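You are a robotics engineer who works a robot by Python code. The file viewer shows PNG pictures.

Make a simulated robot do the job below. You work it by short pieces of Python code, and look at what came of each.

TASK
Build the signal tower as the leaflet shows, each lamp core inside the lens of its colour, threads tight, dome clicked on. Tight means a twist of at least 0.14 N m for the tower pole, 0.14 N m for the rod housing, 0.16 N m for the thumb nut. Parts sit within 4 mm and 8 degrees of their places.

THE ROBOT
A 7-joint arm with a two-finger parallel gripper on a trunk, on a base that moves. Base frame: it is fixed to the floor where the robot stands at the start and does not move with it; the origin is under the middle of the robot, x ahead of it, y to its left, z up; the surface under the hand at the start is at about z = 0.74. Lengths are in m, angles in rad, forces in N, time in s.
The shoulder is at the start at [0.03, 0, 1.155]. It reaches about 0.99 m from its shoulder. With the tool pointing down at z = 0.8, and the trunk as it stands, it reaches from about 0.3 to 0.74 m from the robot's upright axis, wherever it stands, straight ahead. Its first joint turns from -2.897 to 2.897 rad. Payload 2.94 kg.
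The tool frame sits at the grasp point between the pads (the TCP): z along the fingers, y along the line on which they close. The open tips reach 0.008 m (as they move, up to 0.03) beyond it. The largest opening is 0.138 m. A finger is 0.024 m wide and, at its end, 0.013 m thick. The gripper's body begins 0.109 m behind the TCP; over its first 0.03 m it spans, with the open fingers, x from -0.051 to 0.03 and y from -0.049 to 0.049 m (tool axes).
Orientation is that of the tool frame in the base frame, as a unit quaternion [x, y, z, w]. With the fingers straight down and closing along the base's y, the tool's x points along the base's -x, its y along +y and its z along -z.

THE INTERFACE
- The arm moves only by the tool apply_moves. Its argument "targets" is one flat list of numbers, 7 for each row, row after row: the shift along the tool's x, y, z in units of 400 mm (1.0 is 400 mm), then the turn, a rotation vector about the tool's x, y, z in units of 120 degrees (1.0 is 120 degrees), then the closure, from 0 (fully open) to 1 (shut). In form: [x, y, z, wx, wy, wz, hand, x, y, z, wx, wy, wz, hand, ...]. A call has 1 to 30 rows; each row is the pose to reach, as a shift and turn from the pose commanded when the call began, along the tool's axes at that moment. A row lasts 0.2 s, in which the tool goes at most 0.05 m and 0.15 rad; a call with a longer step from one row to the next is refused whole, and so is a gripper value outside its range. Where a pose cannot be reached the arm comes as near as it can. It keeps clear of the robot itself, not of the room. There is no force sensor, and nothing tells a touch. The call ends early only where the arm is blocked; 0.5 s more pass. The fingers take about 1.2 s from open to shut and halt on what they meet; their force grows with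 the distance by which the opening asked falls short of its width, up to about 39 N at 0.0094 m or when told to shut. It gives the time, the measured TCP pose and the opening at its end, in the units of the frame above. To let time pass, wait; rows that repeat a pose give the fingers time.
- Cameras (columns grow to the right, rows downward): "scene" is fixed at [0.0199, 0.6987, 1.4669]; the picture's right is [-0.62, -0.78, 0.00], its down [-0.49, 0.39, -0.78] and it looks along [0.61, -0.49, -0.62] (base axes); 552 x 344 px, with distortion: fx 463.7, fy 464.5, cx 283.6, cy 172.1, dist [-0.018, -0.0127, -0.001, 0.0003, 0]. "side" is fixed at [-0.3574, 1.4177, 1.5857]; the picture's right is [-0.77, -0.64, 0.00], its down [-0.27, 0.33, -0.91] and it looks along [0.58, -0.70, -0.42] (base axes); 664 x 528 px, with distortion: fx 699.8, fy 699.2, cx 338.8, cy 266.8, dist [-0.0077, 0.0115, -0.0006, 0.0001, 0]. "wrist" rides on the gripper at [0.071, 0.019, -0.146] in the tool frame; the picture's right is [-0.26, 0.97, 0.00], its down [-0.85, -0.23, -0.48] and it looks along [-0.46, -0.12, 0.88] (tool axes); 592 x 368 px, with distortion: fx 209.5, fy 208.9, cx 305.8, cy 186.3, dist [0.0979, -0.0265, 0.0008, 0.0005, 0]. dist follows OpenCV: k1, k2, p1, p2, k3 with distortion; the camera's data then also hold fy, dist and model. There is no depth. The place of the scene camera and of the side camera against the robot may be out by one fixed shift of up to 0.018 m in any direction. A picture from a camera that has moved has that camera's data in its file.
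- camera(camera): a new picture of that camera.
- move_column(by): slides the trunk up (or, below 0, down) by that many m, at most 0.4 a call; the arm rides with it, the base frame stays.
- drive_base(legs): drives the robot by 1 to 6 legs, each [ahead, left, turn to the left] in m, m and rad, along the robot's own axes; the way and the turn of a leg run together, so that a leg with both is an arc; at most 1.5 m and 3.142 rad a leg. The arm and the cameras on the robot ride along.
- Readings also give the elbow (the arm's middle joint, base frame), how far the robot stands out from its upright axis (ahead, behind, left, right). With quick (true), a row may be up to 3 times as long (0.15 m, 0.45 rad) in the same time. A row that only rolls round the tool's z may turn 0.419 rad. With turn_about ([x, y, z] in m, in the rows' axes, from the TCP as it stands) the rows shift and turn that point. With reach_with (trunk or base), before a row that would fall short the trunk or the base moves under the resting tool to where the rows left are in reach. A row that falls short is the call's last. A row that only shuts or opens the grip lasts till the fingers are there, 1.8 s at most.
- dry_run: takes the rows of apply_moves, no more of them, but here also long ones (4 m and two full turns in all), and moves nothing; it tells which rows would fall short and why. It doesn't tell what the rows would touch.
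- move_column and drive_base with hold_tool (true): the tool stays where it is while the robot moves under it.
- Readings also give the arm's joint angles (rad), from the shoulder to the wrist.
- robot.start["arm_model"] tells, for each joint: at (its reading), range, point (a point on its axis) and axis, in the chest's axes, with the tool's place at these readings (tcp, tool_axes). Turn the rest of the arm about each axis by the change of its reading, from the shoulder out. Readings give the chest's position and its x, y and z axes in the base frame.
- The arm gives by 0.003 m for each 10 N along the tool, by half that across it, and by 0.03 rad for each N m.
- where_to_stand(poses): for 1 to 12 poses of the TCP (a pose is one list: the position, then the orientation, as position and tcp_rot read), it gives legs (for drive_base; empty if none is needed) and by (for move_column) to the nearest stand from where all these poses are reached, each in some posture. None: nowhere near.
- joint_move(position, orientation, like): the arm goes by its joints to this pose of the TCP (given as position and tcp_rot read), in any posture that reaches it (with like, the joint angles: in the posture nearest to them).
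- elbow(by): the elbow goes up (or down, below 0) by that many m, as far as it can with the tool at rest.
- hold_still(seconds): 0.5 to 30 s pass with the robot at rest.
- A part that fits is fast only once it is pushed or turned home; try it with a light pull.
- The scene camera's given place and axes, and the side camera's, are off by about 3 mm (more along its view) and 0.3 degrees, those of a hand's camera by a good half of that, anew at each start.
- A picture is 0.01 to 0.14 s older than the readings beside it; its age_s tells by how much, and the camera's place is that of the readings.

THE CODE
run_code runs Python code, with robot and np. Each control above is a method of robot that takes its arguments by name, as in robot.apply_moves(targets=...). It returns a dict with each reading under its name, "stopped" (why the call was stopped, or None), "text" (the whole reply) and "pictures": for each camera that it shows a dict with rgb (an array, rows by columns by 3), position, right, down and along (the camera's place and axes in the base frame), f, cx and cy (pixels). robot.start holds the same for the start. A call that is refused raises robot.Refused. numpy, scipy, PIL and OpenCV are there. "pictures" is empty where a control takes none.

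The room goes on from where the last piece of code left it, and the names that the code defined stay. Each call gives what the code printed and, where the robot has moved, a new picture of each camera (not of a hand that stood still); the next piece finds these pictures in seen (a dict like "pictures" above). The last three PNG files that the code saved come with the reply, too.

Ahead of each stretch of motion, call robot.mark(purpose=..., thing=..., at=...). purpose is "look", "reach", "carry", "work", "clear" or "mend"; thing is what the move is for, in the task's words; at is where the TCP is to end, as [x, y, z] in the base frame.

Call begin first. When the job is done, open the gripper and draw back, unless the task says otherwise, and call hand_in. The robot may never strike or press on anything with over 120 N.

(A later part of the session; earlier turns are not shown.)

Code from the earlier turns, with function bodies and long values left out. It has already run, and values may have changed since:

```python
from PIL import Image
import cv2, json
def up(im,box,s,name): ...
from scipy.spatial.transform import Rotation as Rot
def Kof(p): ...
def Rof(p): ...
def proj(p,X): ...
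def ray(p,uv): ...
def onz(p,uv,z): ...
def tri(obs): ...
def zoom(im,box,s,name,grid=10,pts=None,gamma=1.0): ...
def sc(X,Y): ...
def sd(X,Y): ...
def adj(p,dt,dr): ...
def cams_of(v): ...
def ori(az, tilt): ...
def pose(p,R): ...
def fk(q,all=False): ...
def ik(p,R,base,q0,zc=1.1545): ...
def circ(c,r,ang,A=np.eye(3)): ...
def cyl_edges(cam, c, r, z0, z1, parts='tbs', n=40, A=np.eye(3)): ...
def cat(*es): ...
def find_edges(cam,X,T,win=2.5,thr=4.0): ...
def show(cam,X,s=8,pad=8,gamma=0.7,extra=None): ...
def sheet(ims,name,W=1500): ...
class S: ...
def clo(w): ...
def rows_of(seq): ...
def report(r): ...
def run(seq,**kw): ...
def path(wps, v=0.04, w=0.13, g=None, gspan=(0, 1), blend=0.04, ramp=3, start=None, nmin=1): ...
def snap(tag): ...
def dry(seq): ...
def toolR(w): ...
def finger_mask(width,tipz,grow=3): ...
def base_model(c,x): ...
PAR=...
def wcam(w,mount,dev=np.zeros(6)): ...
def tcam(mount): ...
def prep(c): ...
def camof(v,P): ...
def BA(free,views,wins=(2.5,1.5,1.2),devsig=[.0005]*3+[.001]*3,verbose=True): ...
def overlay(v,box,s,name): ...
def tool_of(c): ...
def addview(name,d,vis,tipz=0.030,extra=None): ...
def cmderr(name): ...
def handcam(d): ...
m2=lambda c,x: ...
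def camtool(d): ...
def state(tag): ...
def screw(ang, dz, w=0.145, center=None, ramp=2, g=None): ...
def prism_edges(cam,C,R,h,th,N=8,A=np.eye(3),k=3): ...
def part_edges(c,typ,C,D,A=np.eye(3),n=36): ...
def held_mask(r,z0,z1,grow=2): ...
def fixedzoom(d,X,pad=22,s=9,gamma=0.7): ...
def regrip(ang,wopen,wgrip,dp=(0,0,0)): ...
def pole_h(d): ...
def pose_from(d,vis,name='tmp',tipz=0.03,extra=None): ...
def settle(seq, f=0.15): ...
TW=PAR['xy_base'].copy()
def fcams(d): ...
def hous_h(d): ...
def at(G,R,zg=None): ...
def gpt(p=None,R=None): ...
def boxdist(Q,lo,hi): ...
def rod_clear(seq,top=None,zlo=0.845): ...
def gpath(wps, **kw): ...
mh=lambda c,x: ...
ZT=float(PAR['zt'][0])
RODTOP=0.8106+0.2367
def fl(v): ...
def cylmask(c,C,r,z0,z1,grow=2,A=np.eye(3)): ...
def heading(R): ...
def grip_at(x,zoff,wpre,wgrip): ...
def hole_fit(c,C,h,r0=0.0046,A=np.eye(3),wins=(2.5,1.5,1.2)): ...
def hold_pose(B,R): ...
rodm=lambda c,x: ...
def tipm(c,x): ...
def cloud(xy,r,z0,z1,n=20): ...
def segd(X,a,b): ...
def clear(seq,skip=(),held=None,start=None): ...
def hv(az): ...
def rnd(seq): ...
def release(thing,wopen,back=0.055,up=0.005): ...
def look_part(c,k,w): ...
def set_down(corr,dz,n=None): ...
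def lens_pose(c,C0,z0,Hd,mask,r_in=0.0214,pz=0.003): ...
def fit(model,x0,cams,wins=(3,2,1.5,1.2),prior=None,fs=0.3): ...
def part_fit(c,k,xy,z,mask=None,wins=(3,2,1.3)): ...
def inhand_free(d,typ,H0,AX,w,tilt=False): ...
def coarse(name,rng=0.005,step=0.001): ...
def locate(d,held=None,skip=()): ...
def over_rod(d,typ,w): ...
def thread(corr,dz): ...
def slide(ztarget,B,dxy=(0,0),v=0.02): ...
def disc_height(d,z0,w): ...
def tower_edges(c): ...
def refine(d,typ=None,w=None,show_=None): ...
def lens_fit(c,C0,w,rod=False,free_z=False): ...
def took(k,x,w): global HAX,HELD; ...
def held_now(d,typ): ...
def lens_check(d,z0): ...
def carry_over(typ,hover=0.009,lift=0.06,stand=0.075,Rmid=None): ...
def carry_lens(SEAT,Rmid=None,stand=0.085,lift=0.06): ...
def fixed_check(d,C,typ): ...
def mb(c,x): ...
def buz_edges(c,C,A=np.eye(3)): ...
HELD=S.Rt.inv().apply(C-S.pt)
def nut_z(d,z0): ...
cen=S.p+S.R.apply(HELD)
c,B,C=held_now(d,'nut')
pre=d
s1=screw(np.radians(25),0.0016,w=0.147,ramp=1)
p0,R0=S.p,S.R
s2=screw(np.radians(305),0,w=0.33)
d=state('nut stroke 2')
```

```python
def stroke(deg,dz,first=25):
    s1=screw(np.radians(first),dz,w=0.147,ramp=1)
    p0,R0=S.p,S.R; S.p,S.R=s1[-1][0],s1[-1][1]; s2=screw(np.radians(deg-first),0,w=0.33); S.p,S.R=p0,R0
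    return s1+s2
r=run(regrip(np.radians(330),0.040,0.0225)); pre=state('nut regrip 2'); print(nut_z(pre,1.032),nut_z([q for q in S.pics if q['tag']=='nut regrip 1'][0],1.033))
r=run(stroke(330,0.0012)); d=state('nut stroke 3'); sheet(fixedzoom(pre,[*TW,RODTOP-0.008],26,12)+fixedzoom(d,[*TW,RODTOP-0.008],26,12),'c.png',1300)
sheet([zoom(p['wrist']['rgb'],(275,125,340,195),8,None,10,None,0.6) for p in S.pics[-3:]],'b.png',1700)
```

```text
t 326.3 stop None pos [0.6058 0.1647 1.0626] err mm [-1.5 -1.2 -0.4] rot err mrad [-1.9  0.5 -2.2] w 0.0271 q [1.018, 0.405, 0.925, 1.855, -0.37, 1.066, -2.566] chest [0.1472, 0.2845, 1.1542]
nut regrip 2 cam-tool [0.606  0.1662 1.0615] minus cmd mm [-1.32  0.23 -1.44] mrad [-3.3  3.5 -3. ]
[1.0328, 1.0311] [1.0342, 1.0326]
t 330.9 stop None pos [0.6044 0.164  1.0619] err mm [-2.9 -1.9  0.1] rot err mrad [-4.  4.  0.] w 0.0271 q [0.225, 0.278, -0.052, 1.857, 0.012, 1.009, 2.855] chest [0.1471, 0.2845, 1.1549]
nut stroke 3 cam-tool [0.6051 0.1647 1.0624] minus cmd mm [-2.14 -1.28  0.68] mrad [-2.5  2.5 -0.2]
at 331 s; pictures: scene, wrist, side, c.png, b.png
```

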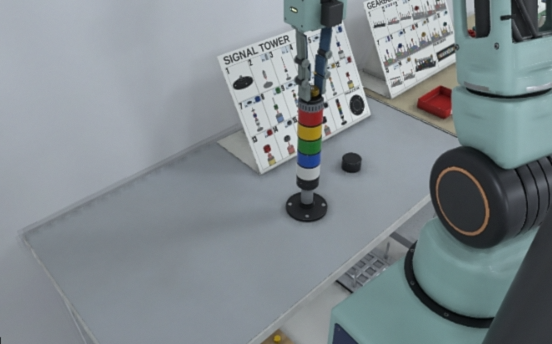

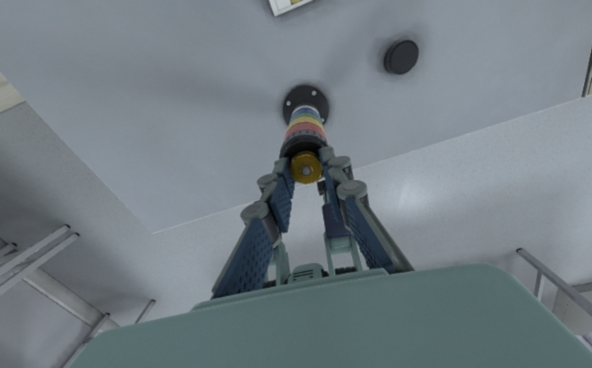

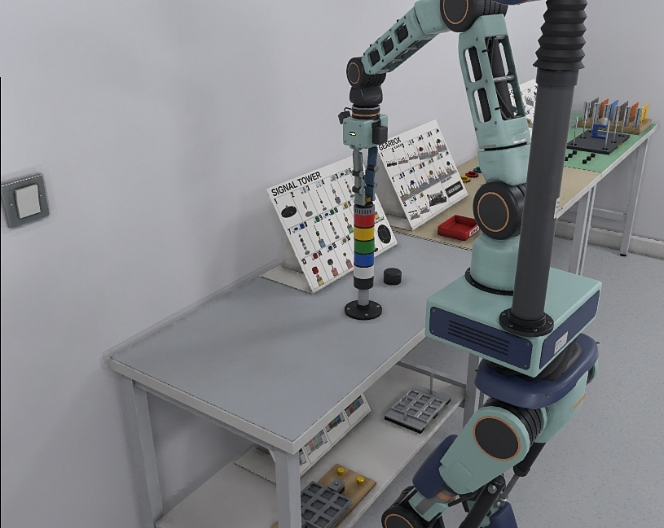

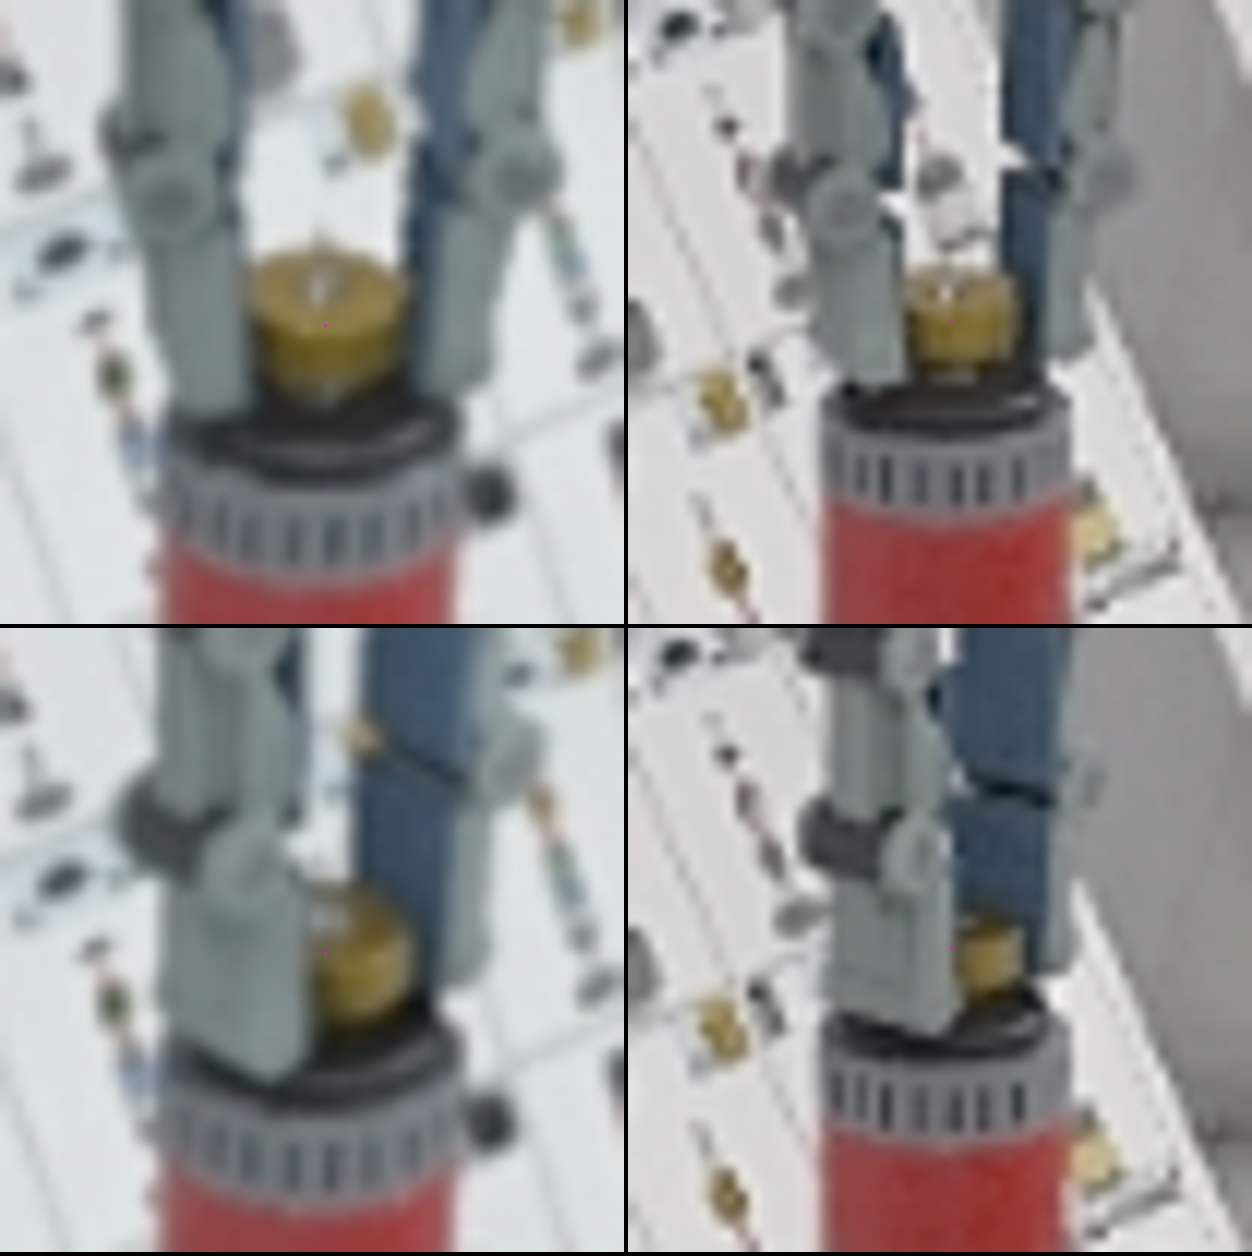

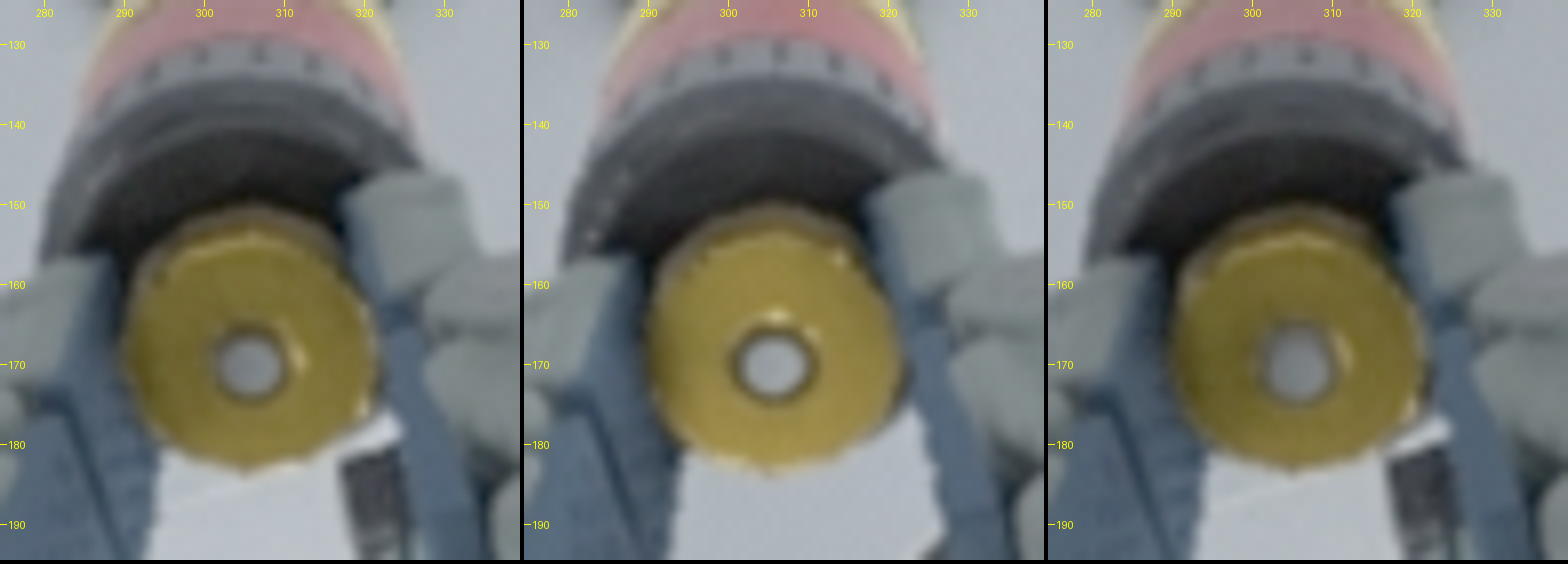

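```python
r=run(regrip(np.radians(330),0.040,0.0225)); pre=state('nut regrip 3'); print(nut_z(pre,1.031))
r=run(stroke(200,0.0010)); d=state('nut stroke 4a'); print(nut_z(d,1.030)); sheet(fixedzoom(pre,[*TW,RODTOP-0.008],26,12)+fixedzoom(d,[*TW,RODTOP-0.008],26,12),'c.png',1300)
sheet([zoom(p['wrist']['rgb'],(275,125,340,195),8,None,10,None,0.6) for p in S.pics[-3:]],'b.png',1700)
```

```text
t 335.6 stop None pos [0.6042 0.1643 1.0624] err mm [-3.1 -1.6  0.6] rot err mrad [-0.5 -1.9 -0.3] w 0.0271 q [1.028, 0.407, 0.935, 1.861, -0.377, 1.059, -2.562] chest [0.1472, 0.2846, 1.1547]
nut regrip 3 cam-tool [0.6056 0.1652 1.0629] minus cmd mm [-1.72 -0.69  1.13] mrad [-1.6 -2.5 -1.6]
[1.0306, 1.0296]
t 338.8 stop None pos [0.6069 0.1631 1.0618] err mm [-0.4 -2.8  1. ] rot err mrad [-2.7 -1.  -2.8] w 0.0271 q [0.504, 0.286, 0.276, 1.859, -0.094, 1.007, 0.681] chest [0.1472, 0.2845, 1.1547]
nut stroke 4a cam-tool [0.6072 0.1652 1.0617] minus cmd mm [-0.1  -0.72  0.94] mrad [-2.3 -1.1 -0.8]
[1.029, 1.0293]
at 339 s; pictures: scene, wrist, side, c.png, b.png
```

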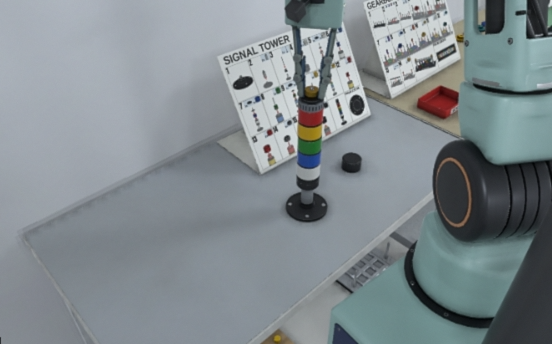

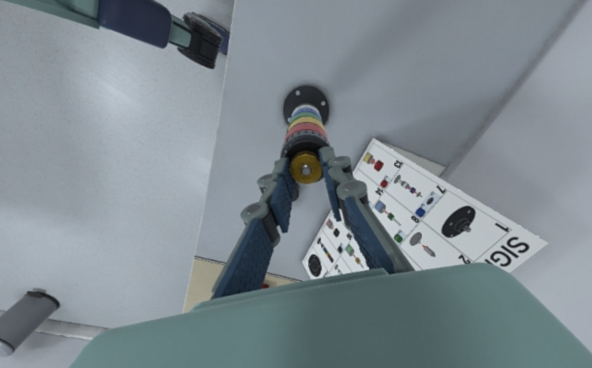

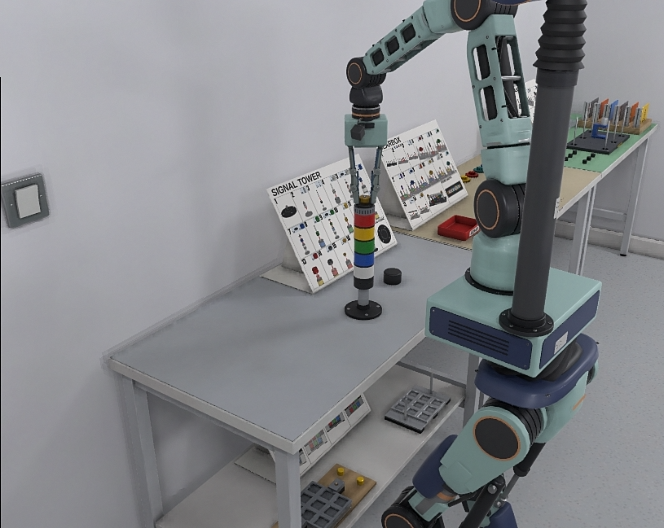

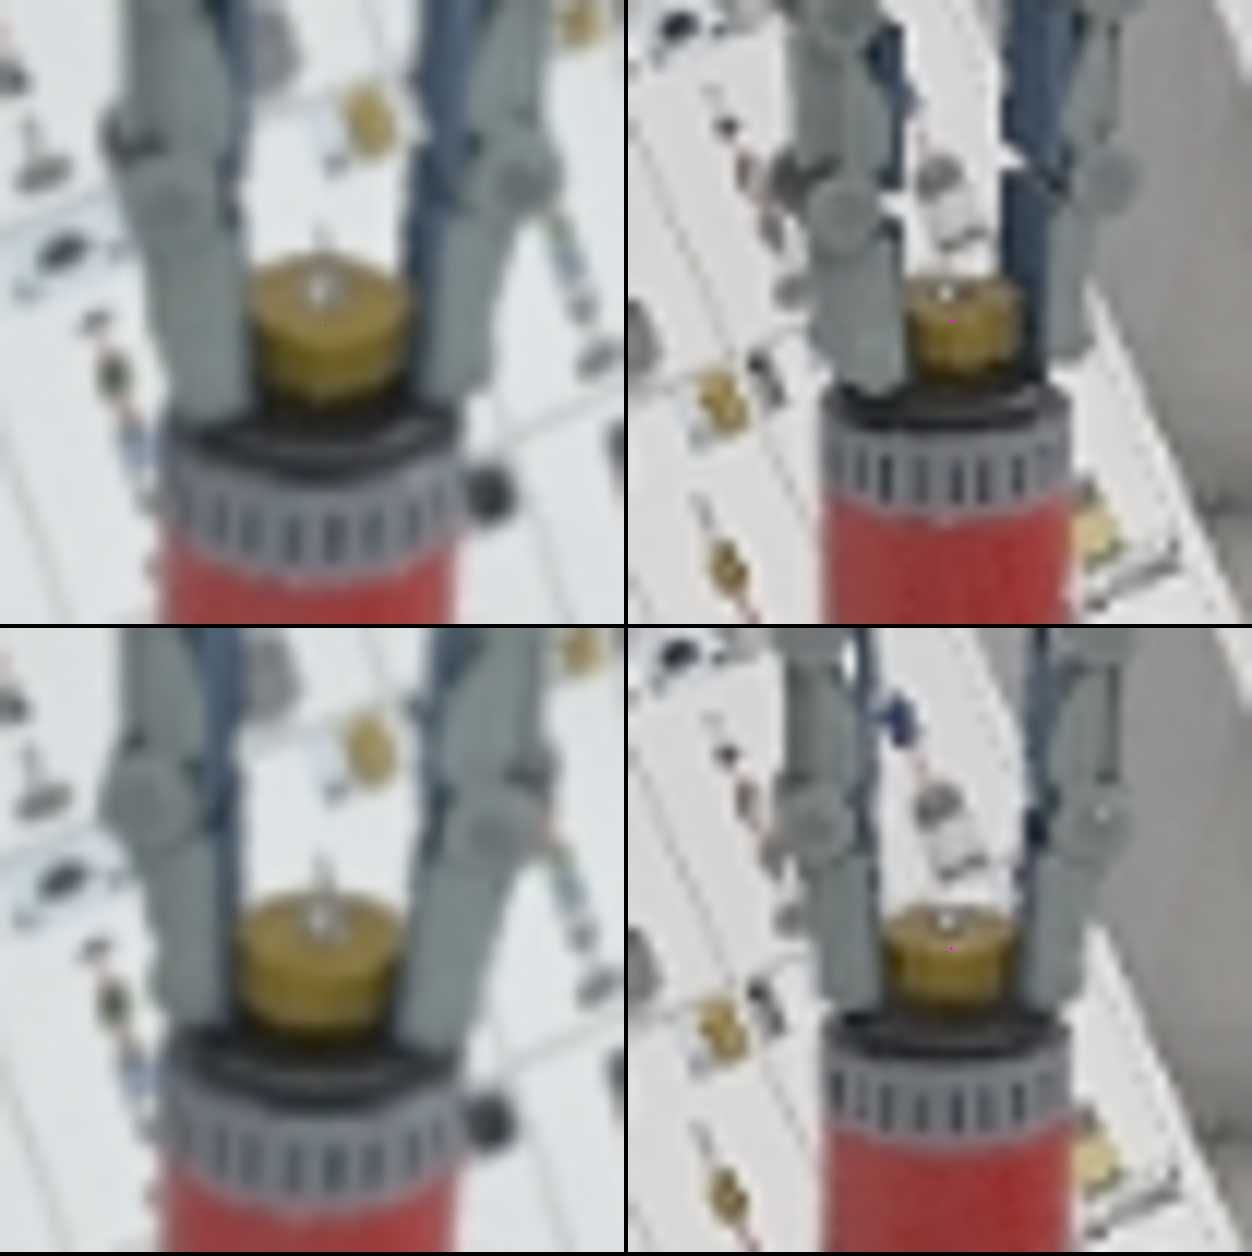

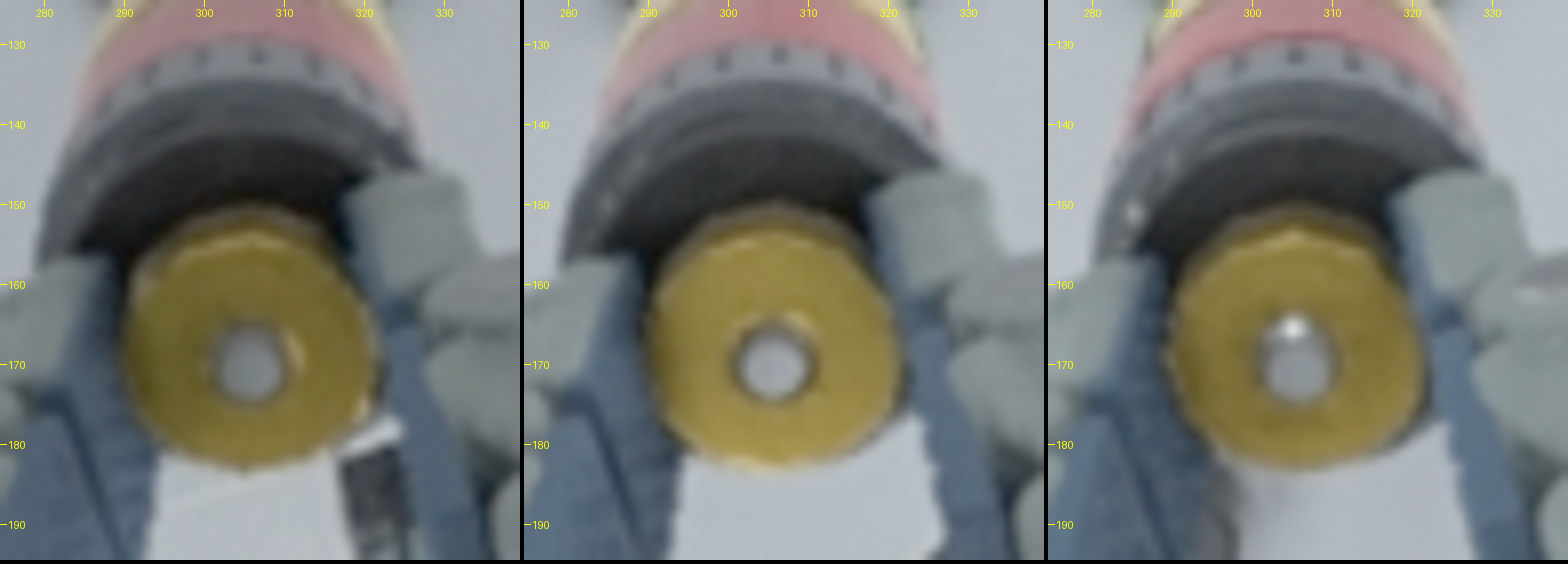

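```python
r=run(screw(np.radians(130),0,w=0.3)); d=state('nut stroke 4b')
sheet([zoom(p['wrist']['rgb'],(275,125,340,195),8,None,10,None,0.6) for p in S.pics[-3:]],'b.png',1700)
```

```text
t 340.9 stop None pos [0.6058 0.165  1.0619] err mm [-1.5 -0.9  1.1] rot err mrad [-2.  6. -6.] w 0.0271 q [0.218, 0.281, -0.059, 1.855, 0.016, 1.012, 2.861] chest [0.147, 0.2844, 1.1547]
nut stroke 4b cam-tool [0.6058 0.1651 1.06  ] minus cmd mm [-1.48 -0.85 -0.75] mrad [-2.4  4.8 -6. ]
at 341 s; pictures: scene, wrist, side, b.png
```

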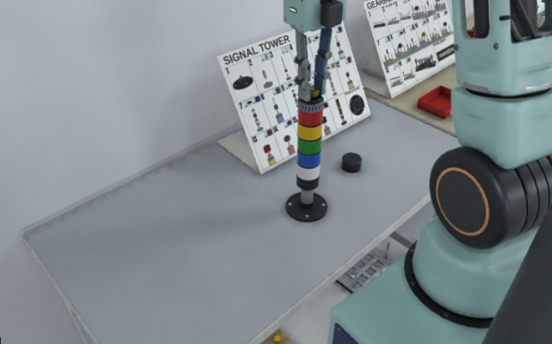

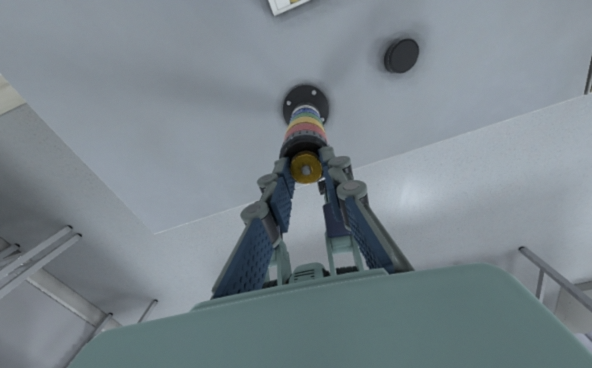

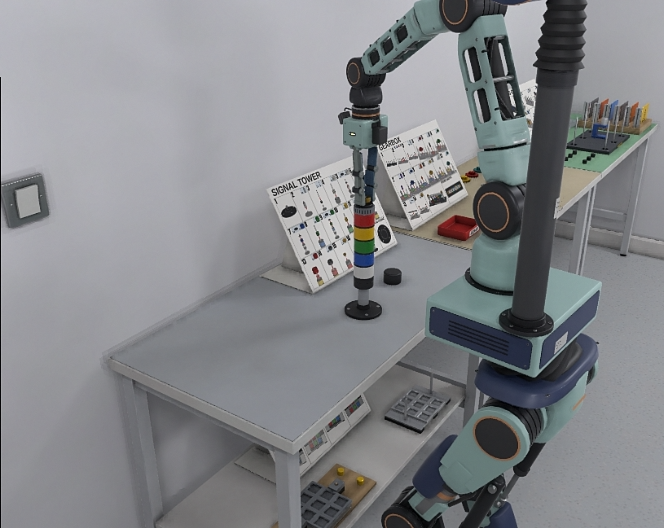

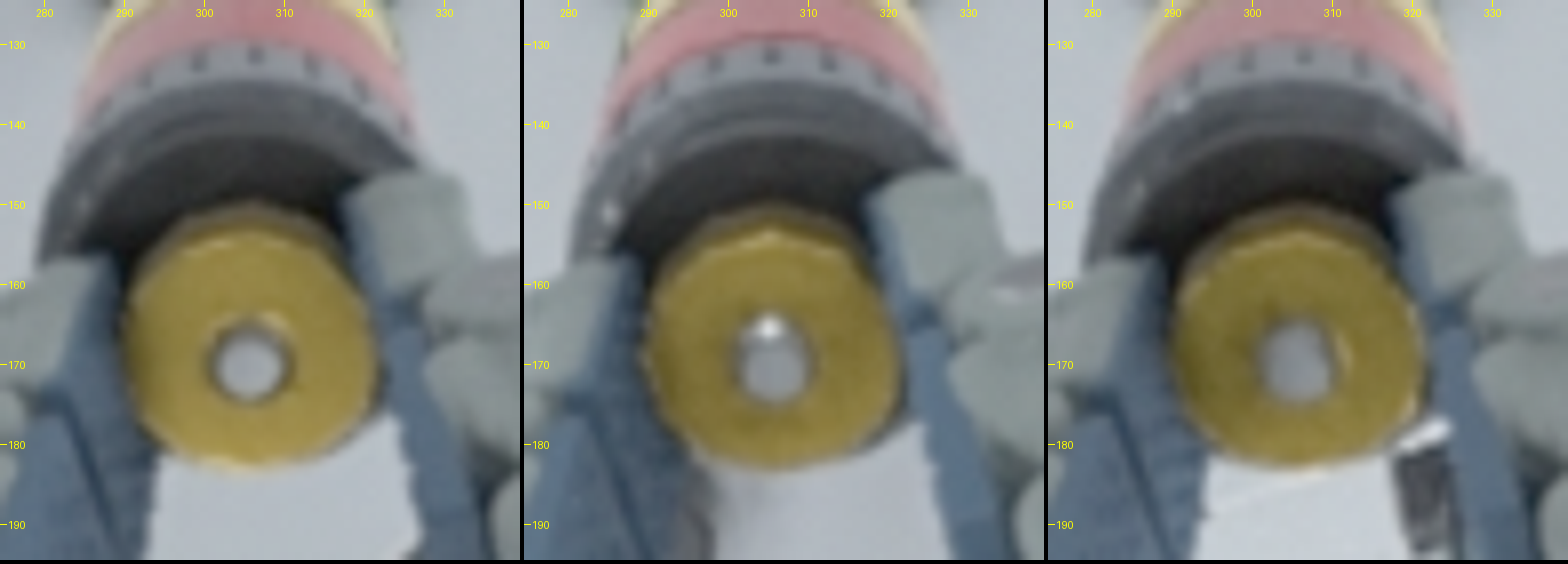

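```python
r=run(regrip(np.radians(330),0.040,0.0215)); pre=state('nut regrip 4'); print(nut_z(pre,1.029))
def lag(r): return (Rot.from_quat(r['tcp_rot'])*S.R.inv()).as_rotvec()[2]*1e3
tot=0
for a in (75,60,60,45,45,45):
    r=run(screw(np.radians(a),0,w=0.25)); tot+=a; d=state('nut stroke 5 %d'%tot); lc=(camtool(d)[1]*S.R.inv()).as_rotvec()[2]*1e3
    if (lag(r)+lc)/2>8 or r['gripper_width']>0.0274: break
print(tot); sheet([zoom(p['wrist']['rgb'],(275,125,340,195),8,None,10,None,0.6) for p in S.pics[-3:]],'b.png',1700); sheet(fixedzoom(pre,[*TW,RODTOP-0.008],26,12)+fixedzoom(d,[*TW,RODTOP-0.008],26,12),'c.png',1300)
```

```text
t 345.6 stop None pos [0.6059 0.1654 1.0621] err mm [-1.4 -0.5  1.3] rot err mrad [-6.3 -0.4  1.6] w 0.0271 q [1.023, 0.41, 0.934, 1.861, -0.382, 1.061, -2.557] chest [0.1472, 0.2845, 1.1545]
nut regrip 4 cam-tool [0.6064 0.1656 1.0614] minus cmd mm [-0.87 -0.36  0.62] mrad [-4.2 -0.1 -1.6]
[1.0288, 1.0284]
t 347.4 stop None pos [0.6058 0.1649 1.0618] err mm [-1.5 -1.   1. ] rot err mrad [-1.6 -1.2  0.8] w 0.0271 q [0.805, 0.332, 0.642, 1.859, -0.232, 1.026, -1.381] chest [0.1473, 0.2845, 1.1545]
nut stroke 5 75 cam-tool [0.6071 0.1659 1.0612] minus cmd mm [-0.23 -0.04  0.4 ] mrad [-2.9  1.6  2.4]
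t 349.0 stop None pos [0.6068 0.1638 1.0596] err mm [-0.5 -2.1 -1.2] rot err mrad [ 2.5 -3.7 -7.1] w 0.0271 q [0.641, 0.3, 0.435, 1.861, -0.143, 1.011, -0.405] chest [0.1476, 0.2846, 1.1545]
nut stroke 5 135 cam-tool [0.6081 0.1655 1.0604] minus cmd mm [ 0.79 -0.43 -0.32] mrad [ 2.1 -1.8 -7.1]
t 350.5 stop None pos [0.6068 0.1635 1.0594] err mm [-0.5 -2.4 -1.4] rot err mrad [-1.5 -3.7 -3.1] w 0.0271 q [0.517, 0.286, 0.288, 1.862, -0.098, 1.004, 0.597] chest [0.1474, 0.2845, 1.1546]
nut stroke 5 195 cam-tool [0.6078 0.165  1.0596] minus cmd mm [ 0.52 -0.98 -1.17] mrad [-1.9 -4.4 -1.6]
t 351.8 stop None pos [0.6065 0.1635 1.0593] err mm [-0.8 -2.4 -1.5] rot err mrad [-2.8  0.   0. ] w 0.0271 q [0.4, 0.279, 0.152, 1.861, -0.054, 1.002, 1.344] chest [0.1473, 0.2842, 1.1546]
nut stroke 5 240 cam-tool [0.6075 0.1638 1.0602] minus cmd mm [ 0.26 -2.12 -0.57] mrad [-2.9 -1.2 -2. ]
t 353.1 stop None pos [0.6065 0.164  1.0592] err mm [-0.8 -1.9 -1.6] rot err mrad [-2.2 -5.2  5. ] w 0.0275 q [0.288, 0.276, 0.021, 1.862, -0.007, 1.0, 2.082] chest [0.1472, 0.2845, 1.1546]
nut stroke 5 285 cam-tool [0.6079 0.1644 1.0605] minus cmd mm [ 0.66 -1.53 -0.22] mrad [-1.8 -3.6  5.9]
285
at 353 s; pictures: scene, wrist, side, b.png, c.png
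```

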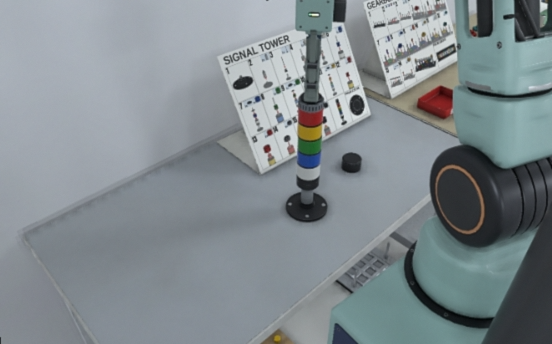

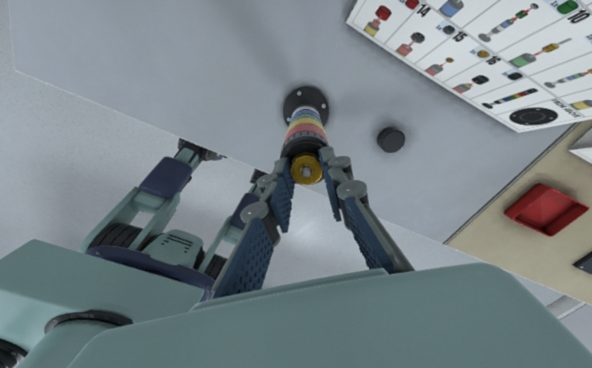

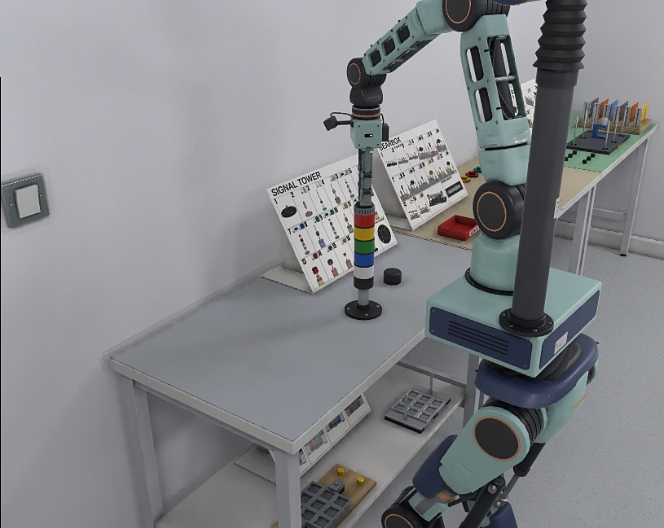

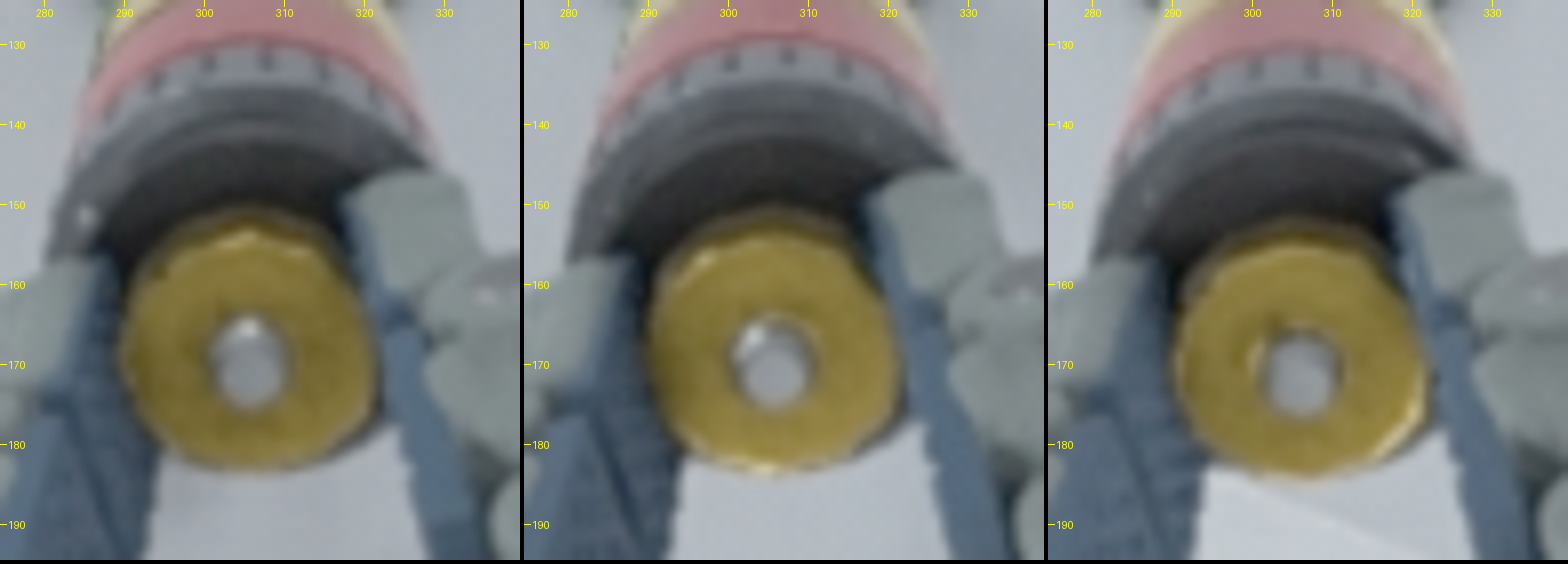

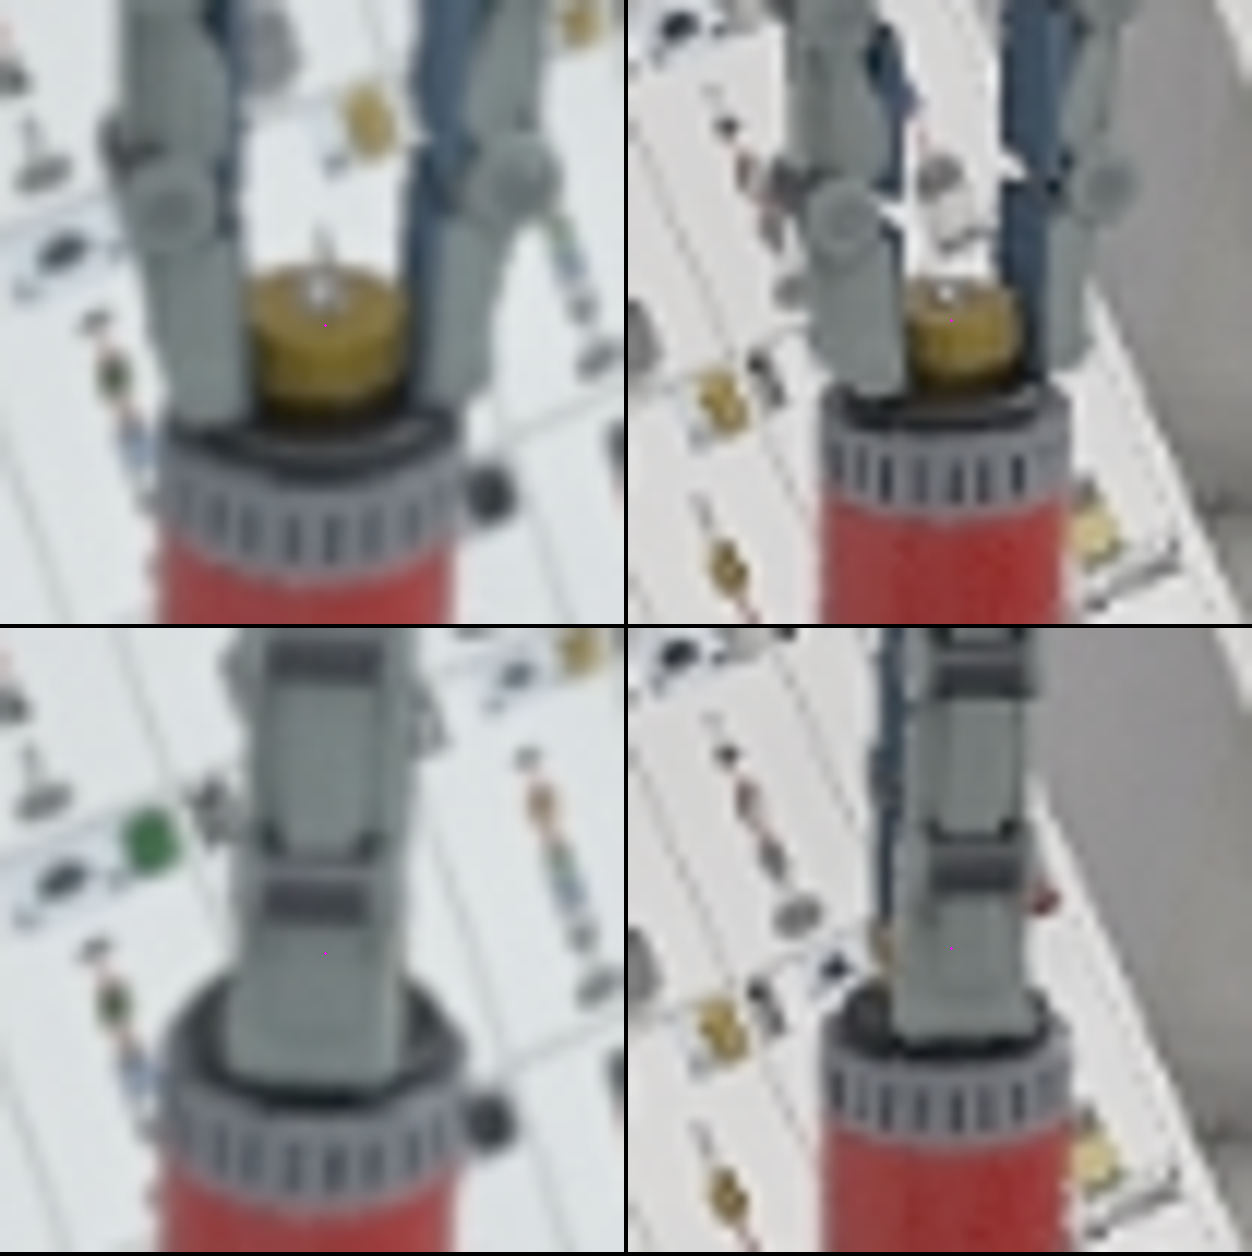

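```python
def nut_phase(d):
    t=handcam(d); C,rr,mad,im=hole_fit(t,np.r_[HELD[0],HELD[1],HELD[2]-0.0138],0,0.0135,wins=(3,2,1.5)) if False else (None,0,0,None)
    z=0.0185; gx,gy=np.meshgrid(np.linspace(-.02,.02,320),np.linspace(.02,-.02,320))
    uv=proj(t,np.c_[-gx.ravel(),gy.ravel(),np.full(gx.size,z)]).astype(np.float32)
    return Image.fromarray((255*(cv2.remap(t['rgb'],uv[:,0].reshape(320,320),uv[:,1].reshape(320,320),cv2.INTER_CUBIC)/255.)**0.7).astype(np.uint8))
r=run([(S.p,S.R,clo(0.012))]); d=state('nut squeezed')
r=run(screw(np.radians(20),0,w=0.1)); d=state('nut twist 20')
sheet([nut_phase(p) for p in S.pics[-5:]],'b.png',1700)
```

```text
t 353.7 stop None pos [0.607  0.1643 1.0592] err mm [-0.3 -1.6 -1.6] rot err mrad [-2.9 -3.4  5. ] w 0.0272 q [0.286, 0.278, 0.021, 1.861, -0.009, 1.002, 2.086] chest [0.1472, 0.2845, 1.1546]
nut squeezed cam-tool [0.6075 0.1652 1.0603] minus cmd mm [ 0.17 -0.72 -0.46] mrad [ 0.  -1.6  3.5]
t 355.2 stop None pos [0.606  0.1644 1.0607] err mm [-1.3 -1.5 -0.1] rot err mrad [-2.4  1.5 11.4] w 0.0278 q [0.237, 0.278, -0.037, 1.859, 0.01, 1.004, 2.412] chest [0.1476, 0.2842, 1.1546]
nut twist 20 cam-tool [0.6066 0.1647 1.0611] minus cmd mm [-0.64 -1.25  0.33] mrad [-2.3 -0.7 11.8]
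at 355 s; pictures: scene, wrist, side, b.png
```

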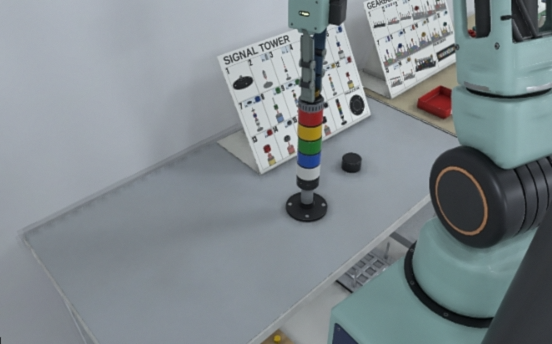

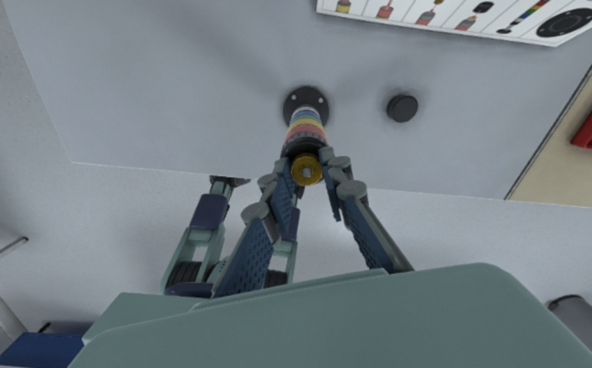

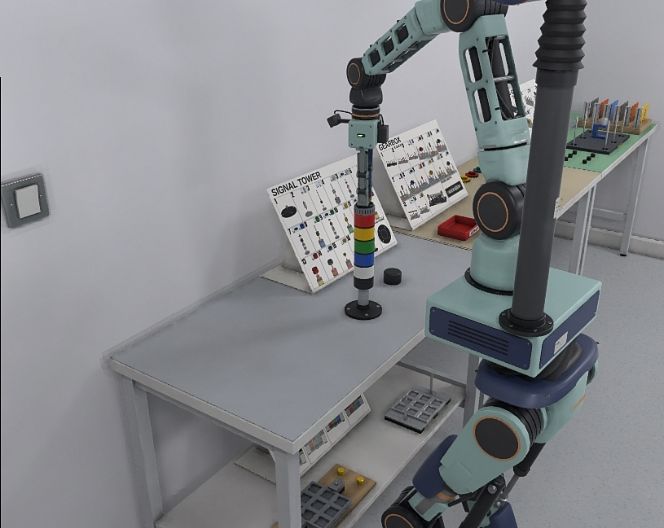

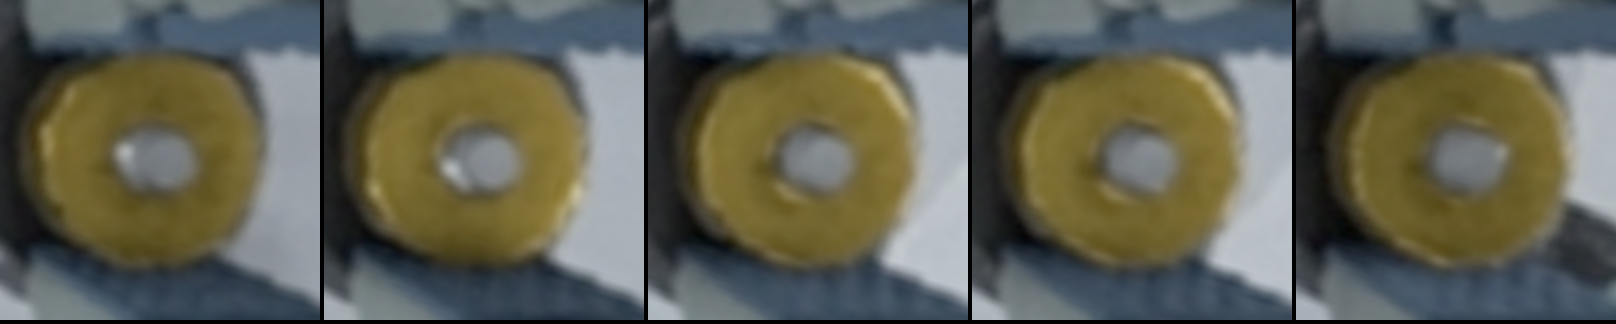

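```python
robot.mark(purpose='clear',thing='thumb nut',at=fl(S.p)); r=run([(S.p,S.R,clo(0.05))]); d=state('nut released')
k='dome'; S.top=1.028; R=ori(-100,0); G=np.r_[PAR['xy_dome']+[0.0008,0.0012],ZT+0.0235]; g0=gpt(S.p,S.R); u=PAR['xy_dome']-TW; u=np.r_[u/np.linalg.norm(u),0]
seq=settle(gpath([(g0+[0,0,0.036],S.R),(g0+[0,0,0.036]+0.075*u,ori(-138,0)),(np.r_[G[:2],0.97],ori(-115,0)),(G+[0,0,0.07],R),(G,R)],v=0.042,w=0.14,g=clo(0.069),gspan=(0.2,0.6),blend=0.025),0.1)
clear(seq[1:],skip=[k],start=seq[0]); dry(seq)
for s in seq: print(np.round(s[0],3),round(np.degrees(np.arctan2(*heading(s[1])[0][[1,0]]))))
ims=[]
for t in ['nut gripped']:
    p=[q for q in S.pics if q['tag']==t][0]; ims.append(zoom(p['wrist']['rgb'],(160,150,250,230),9,None,0,None,0.5))
sheet(ims+fixedzoom(d,[*TW,1.03],26,12),'a.png',2100)
```

```text
t 355.9 stop None pos [0.6061 0.1644 1.0608] err mm [-1.2 -1.5  0. ] rot err mrad [-2.4  1.5  1.2] w 0.0499 q [0.236, 0.276, -0.038, 1.859, 0.01, 1.007, 2.423] chest [0.1472, 0.2847, 1.1546]
nut released cam-tool [0.6067 0.1661 1.0615] minus cmd mm [-0.54  0.19  0.76] mrad [-1.1  1.4  4. ]
rows 14 clear mm: [('tower', 'fing', np.float64(15.1), 0.0), ('rod', 'fing', np.float64(17.0), 0.7)]
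every row is in reach
[0.607 0.166 1.074] -155
[0.61  0.154 1.095] -152
[0.618 0.121 1.097] -145
[0.625 0.088 1.089] -137
[0.632 0.058 1.063] -131
[0.639 0.03  1.035] -125
[0.645 0.002 1.008] -120
[ 0.65  -0.019  0.975] -114
[ 0.651 -0.021  0.936] -110
[ 0.651 -0.021  0.896] -105
[ 0.651 -0.021  0.856] -101
[ 0.651 -0.021  0.816] -100
[ 0.651 -0.021  0.789] -100
[ 0.651 -0.021  0.777] -100
[ 0.651 -0.021  0.776] -100
at 356 s; pictures: scene, wrist, side
```

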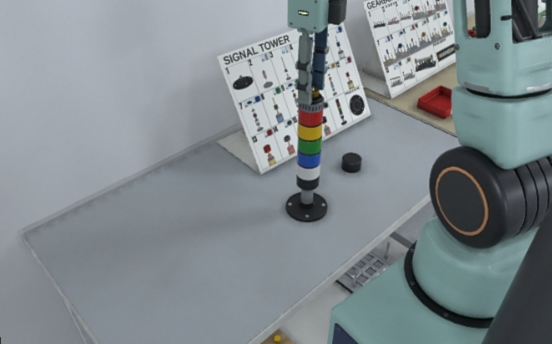

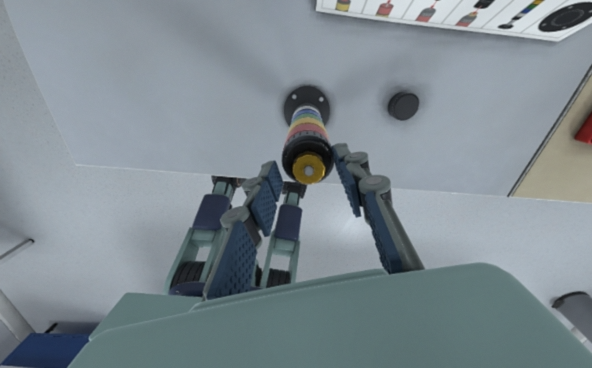

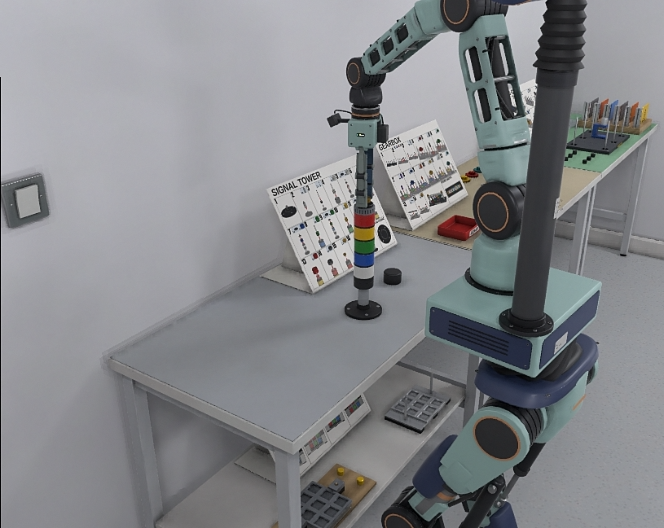

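```python
robot.mark(purpose='reach',thing='dome',at=fl(seq[-1][0])); r=run(seq)
d=state(k+' straddled'); S.pt,S.Rt=camtool(d); c=wcam(d['wrist'],PAR['mount']); x=look_part(c,k,0.069)
sheet(fixedzoom(d,[*TW,1.025],26,12),'c.png')
```

```text
t 359.2 stop None pos [ 0.6489 -0.0225  0.7752] err mm [-1.9 -1.4 -0.9] rot err mrad [0.2 2.8 3.2] w 0.0689 q [0.621, 1.04, 0.07, 1.461, -0.105, 0.648, 1.237] chest [0.1471, 0.2846, 1.1546]
dome straddled cam-tool [ 0.6497 -0.0214  0.7766] minus cmd mm [-1.03 -0.27  0.53] mrad [2.5 2.7 2.1]
vs map mm [-0.2  1.4] 0.31
part - G (fwd,left,up) mm [ -0.5  -0.  -24. ]
at 359 s; pictures: scene, wrist, side, b.png, c.png
```

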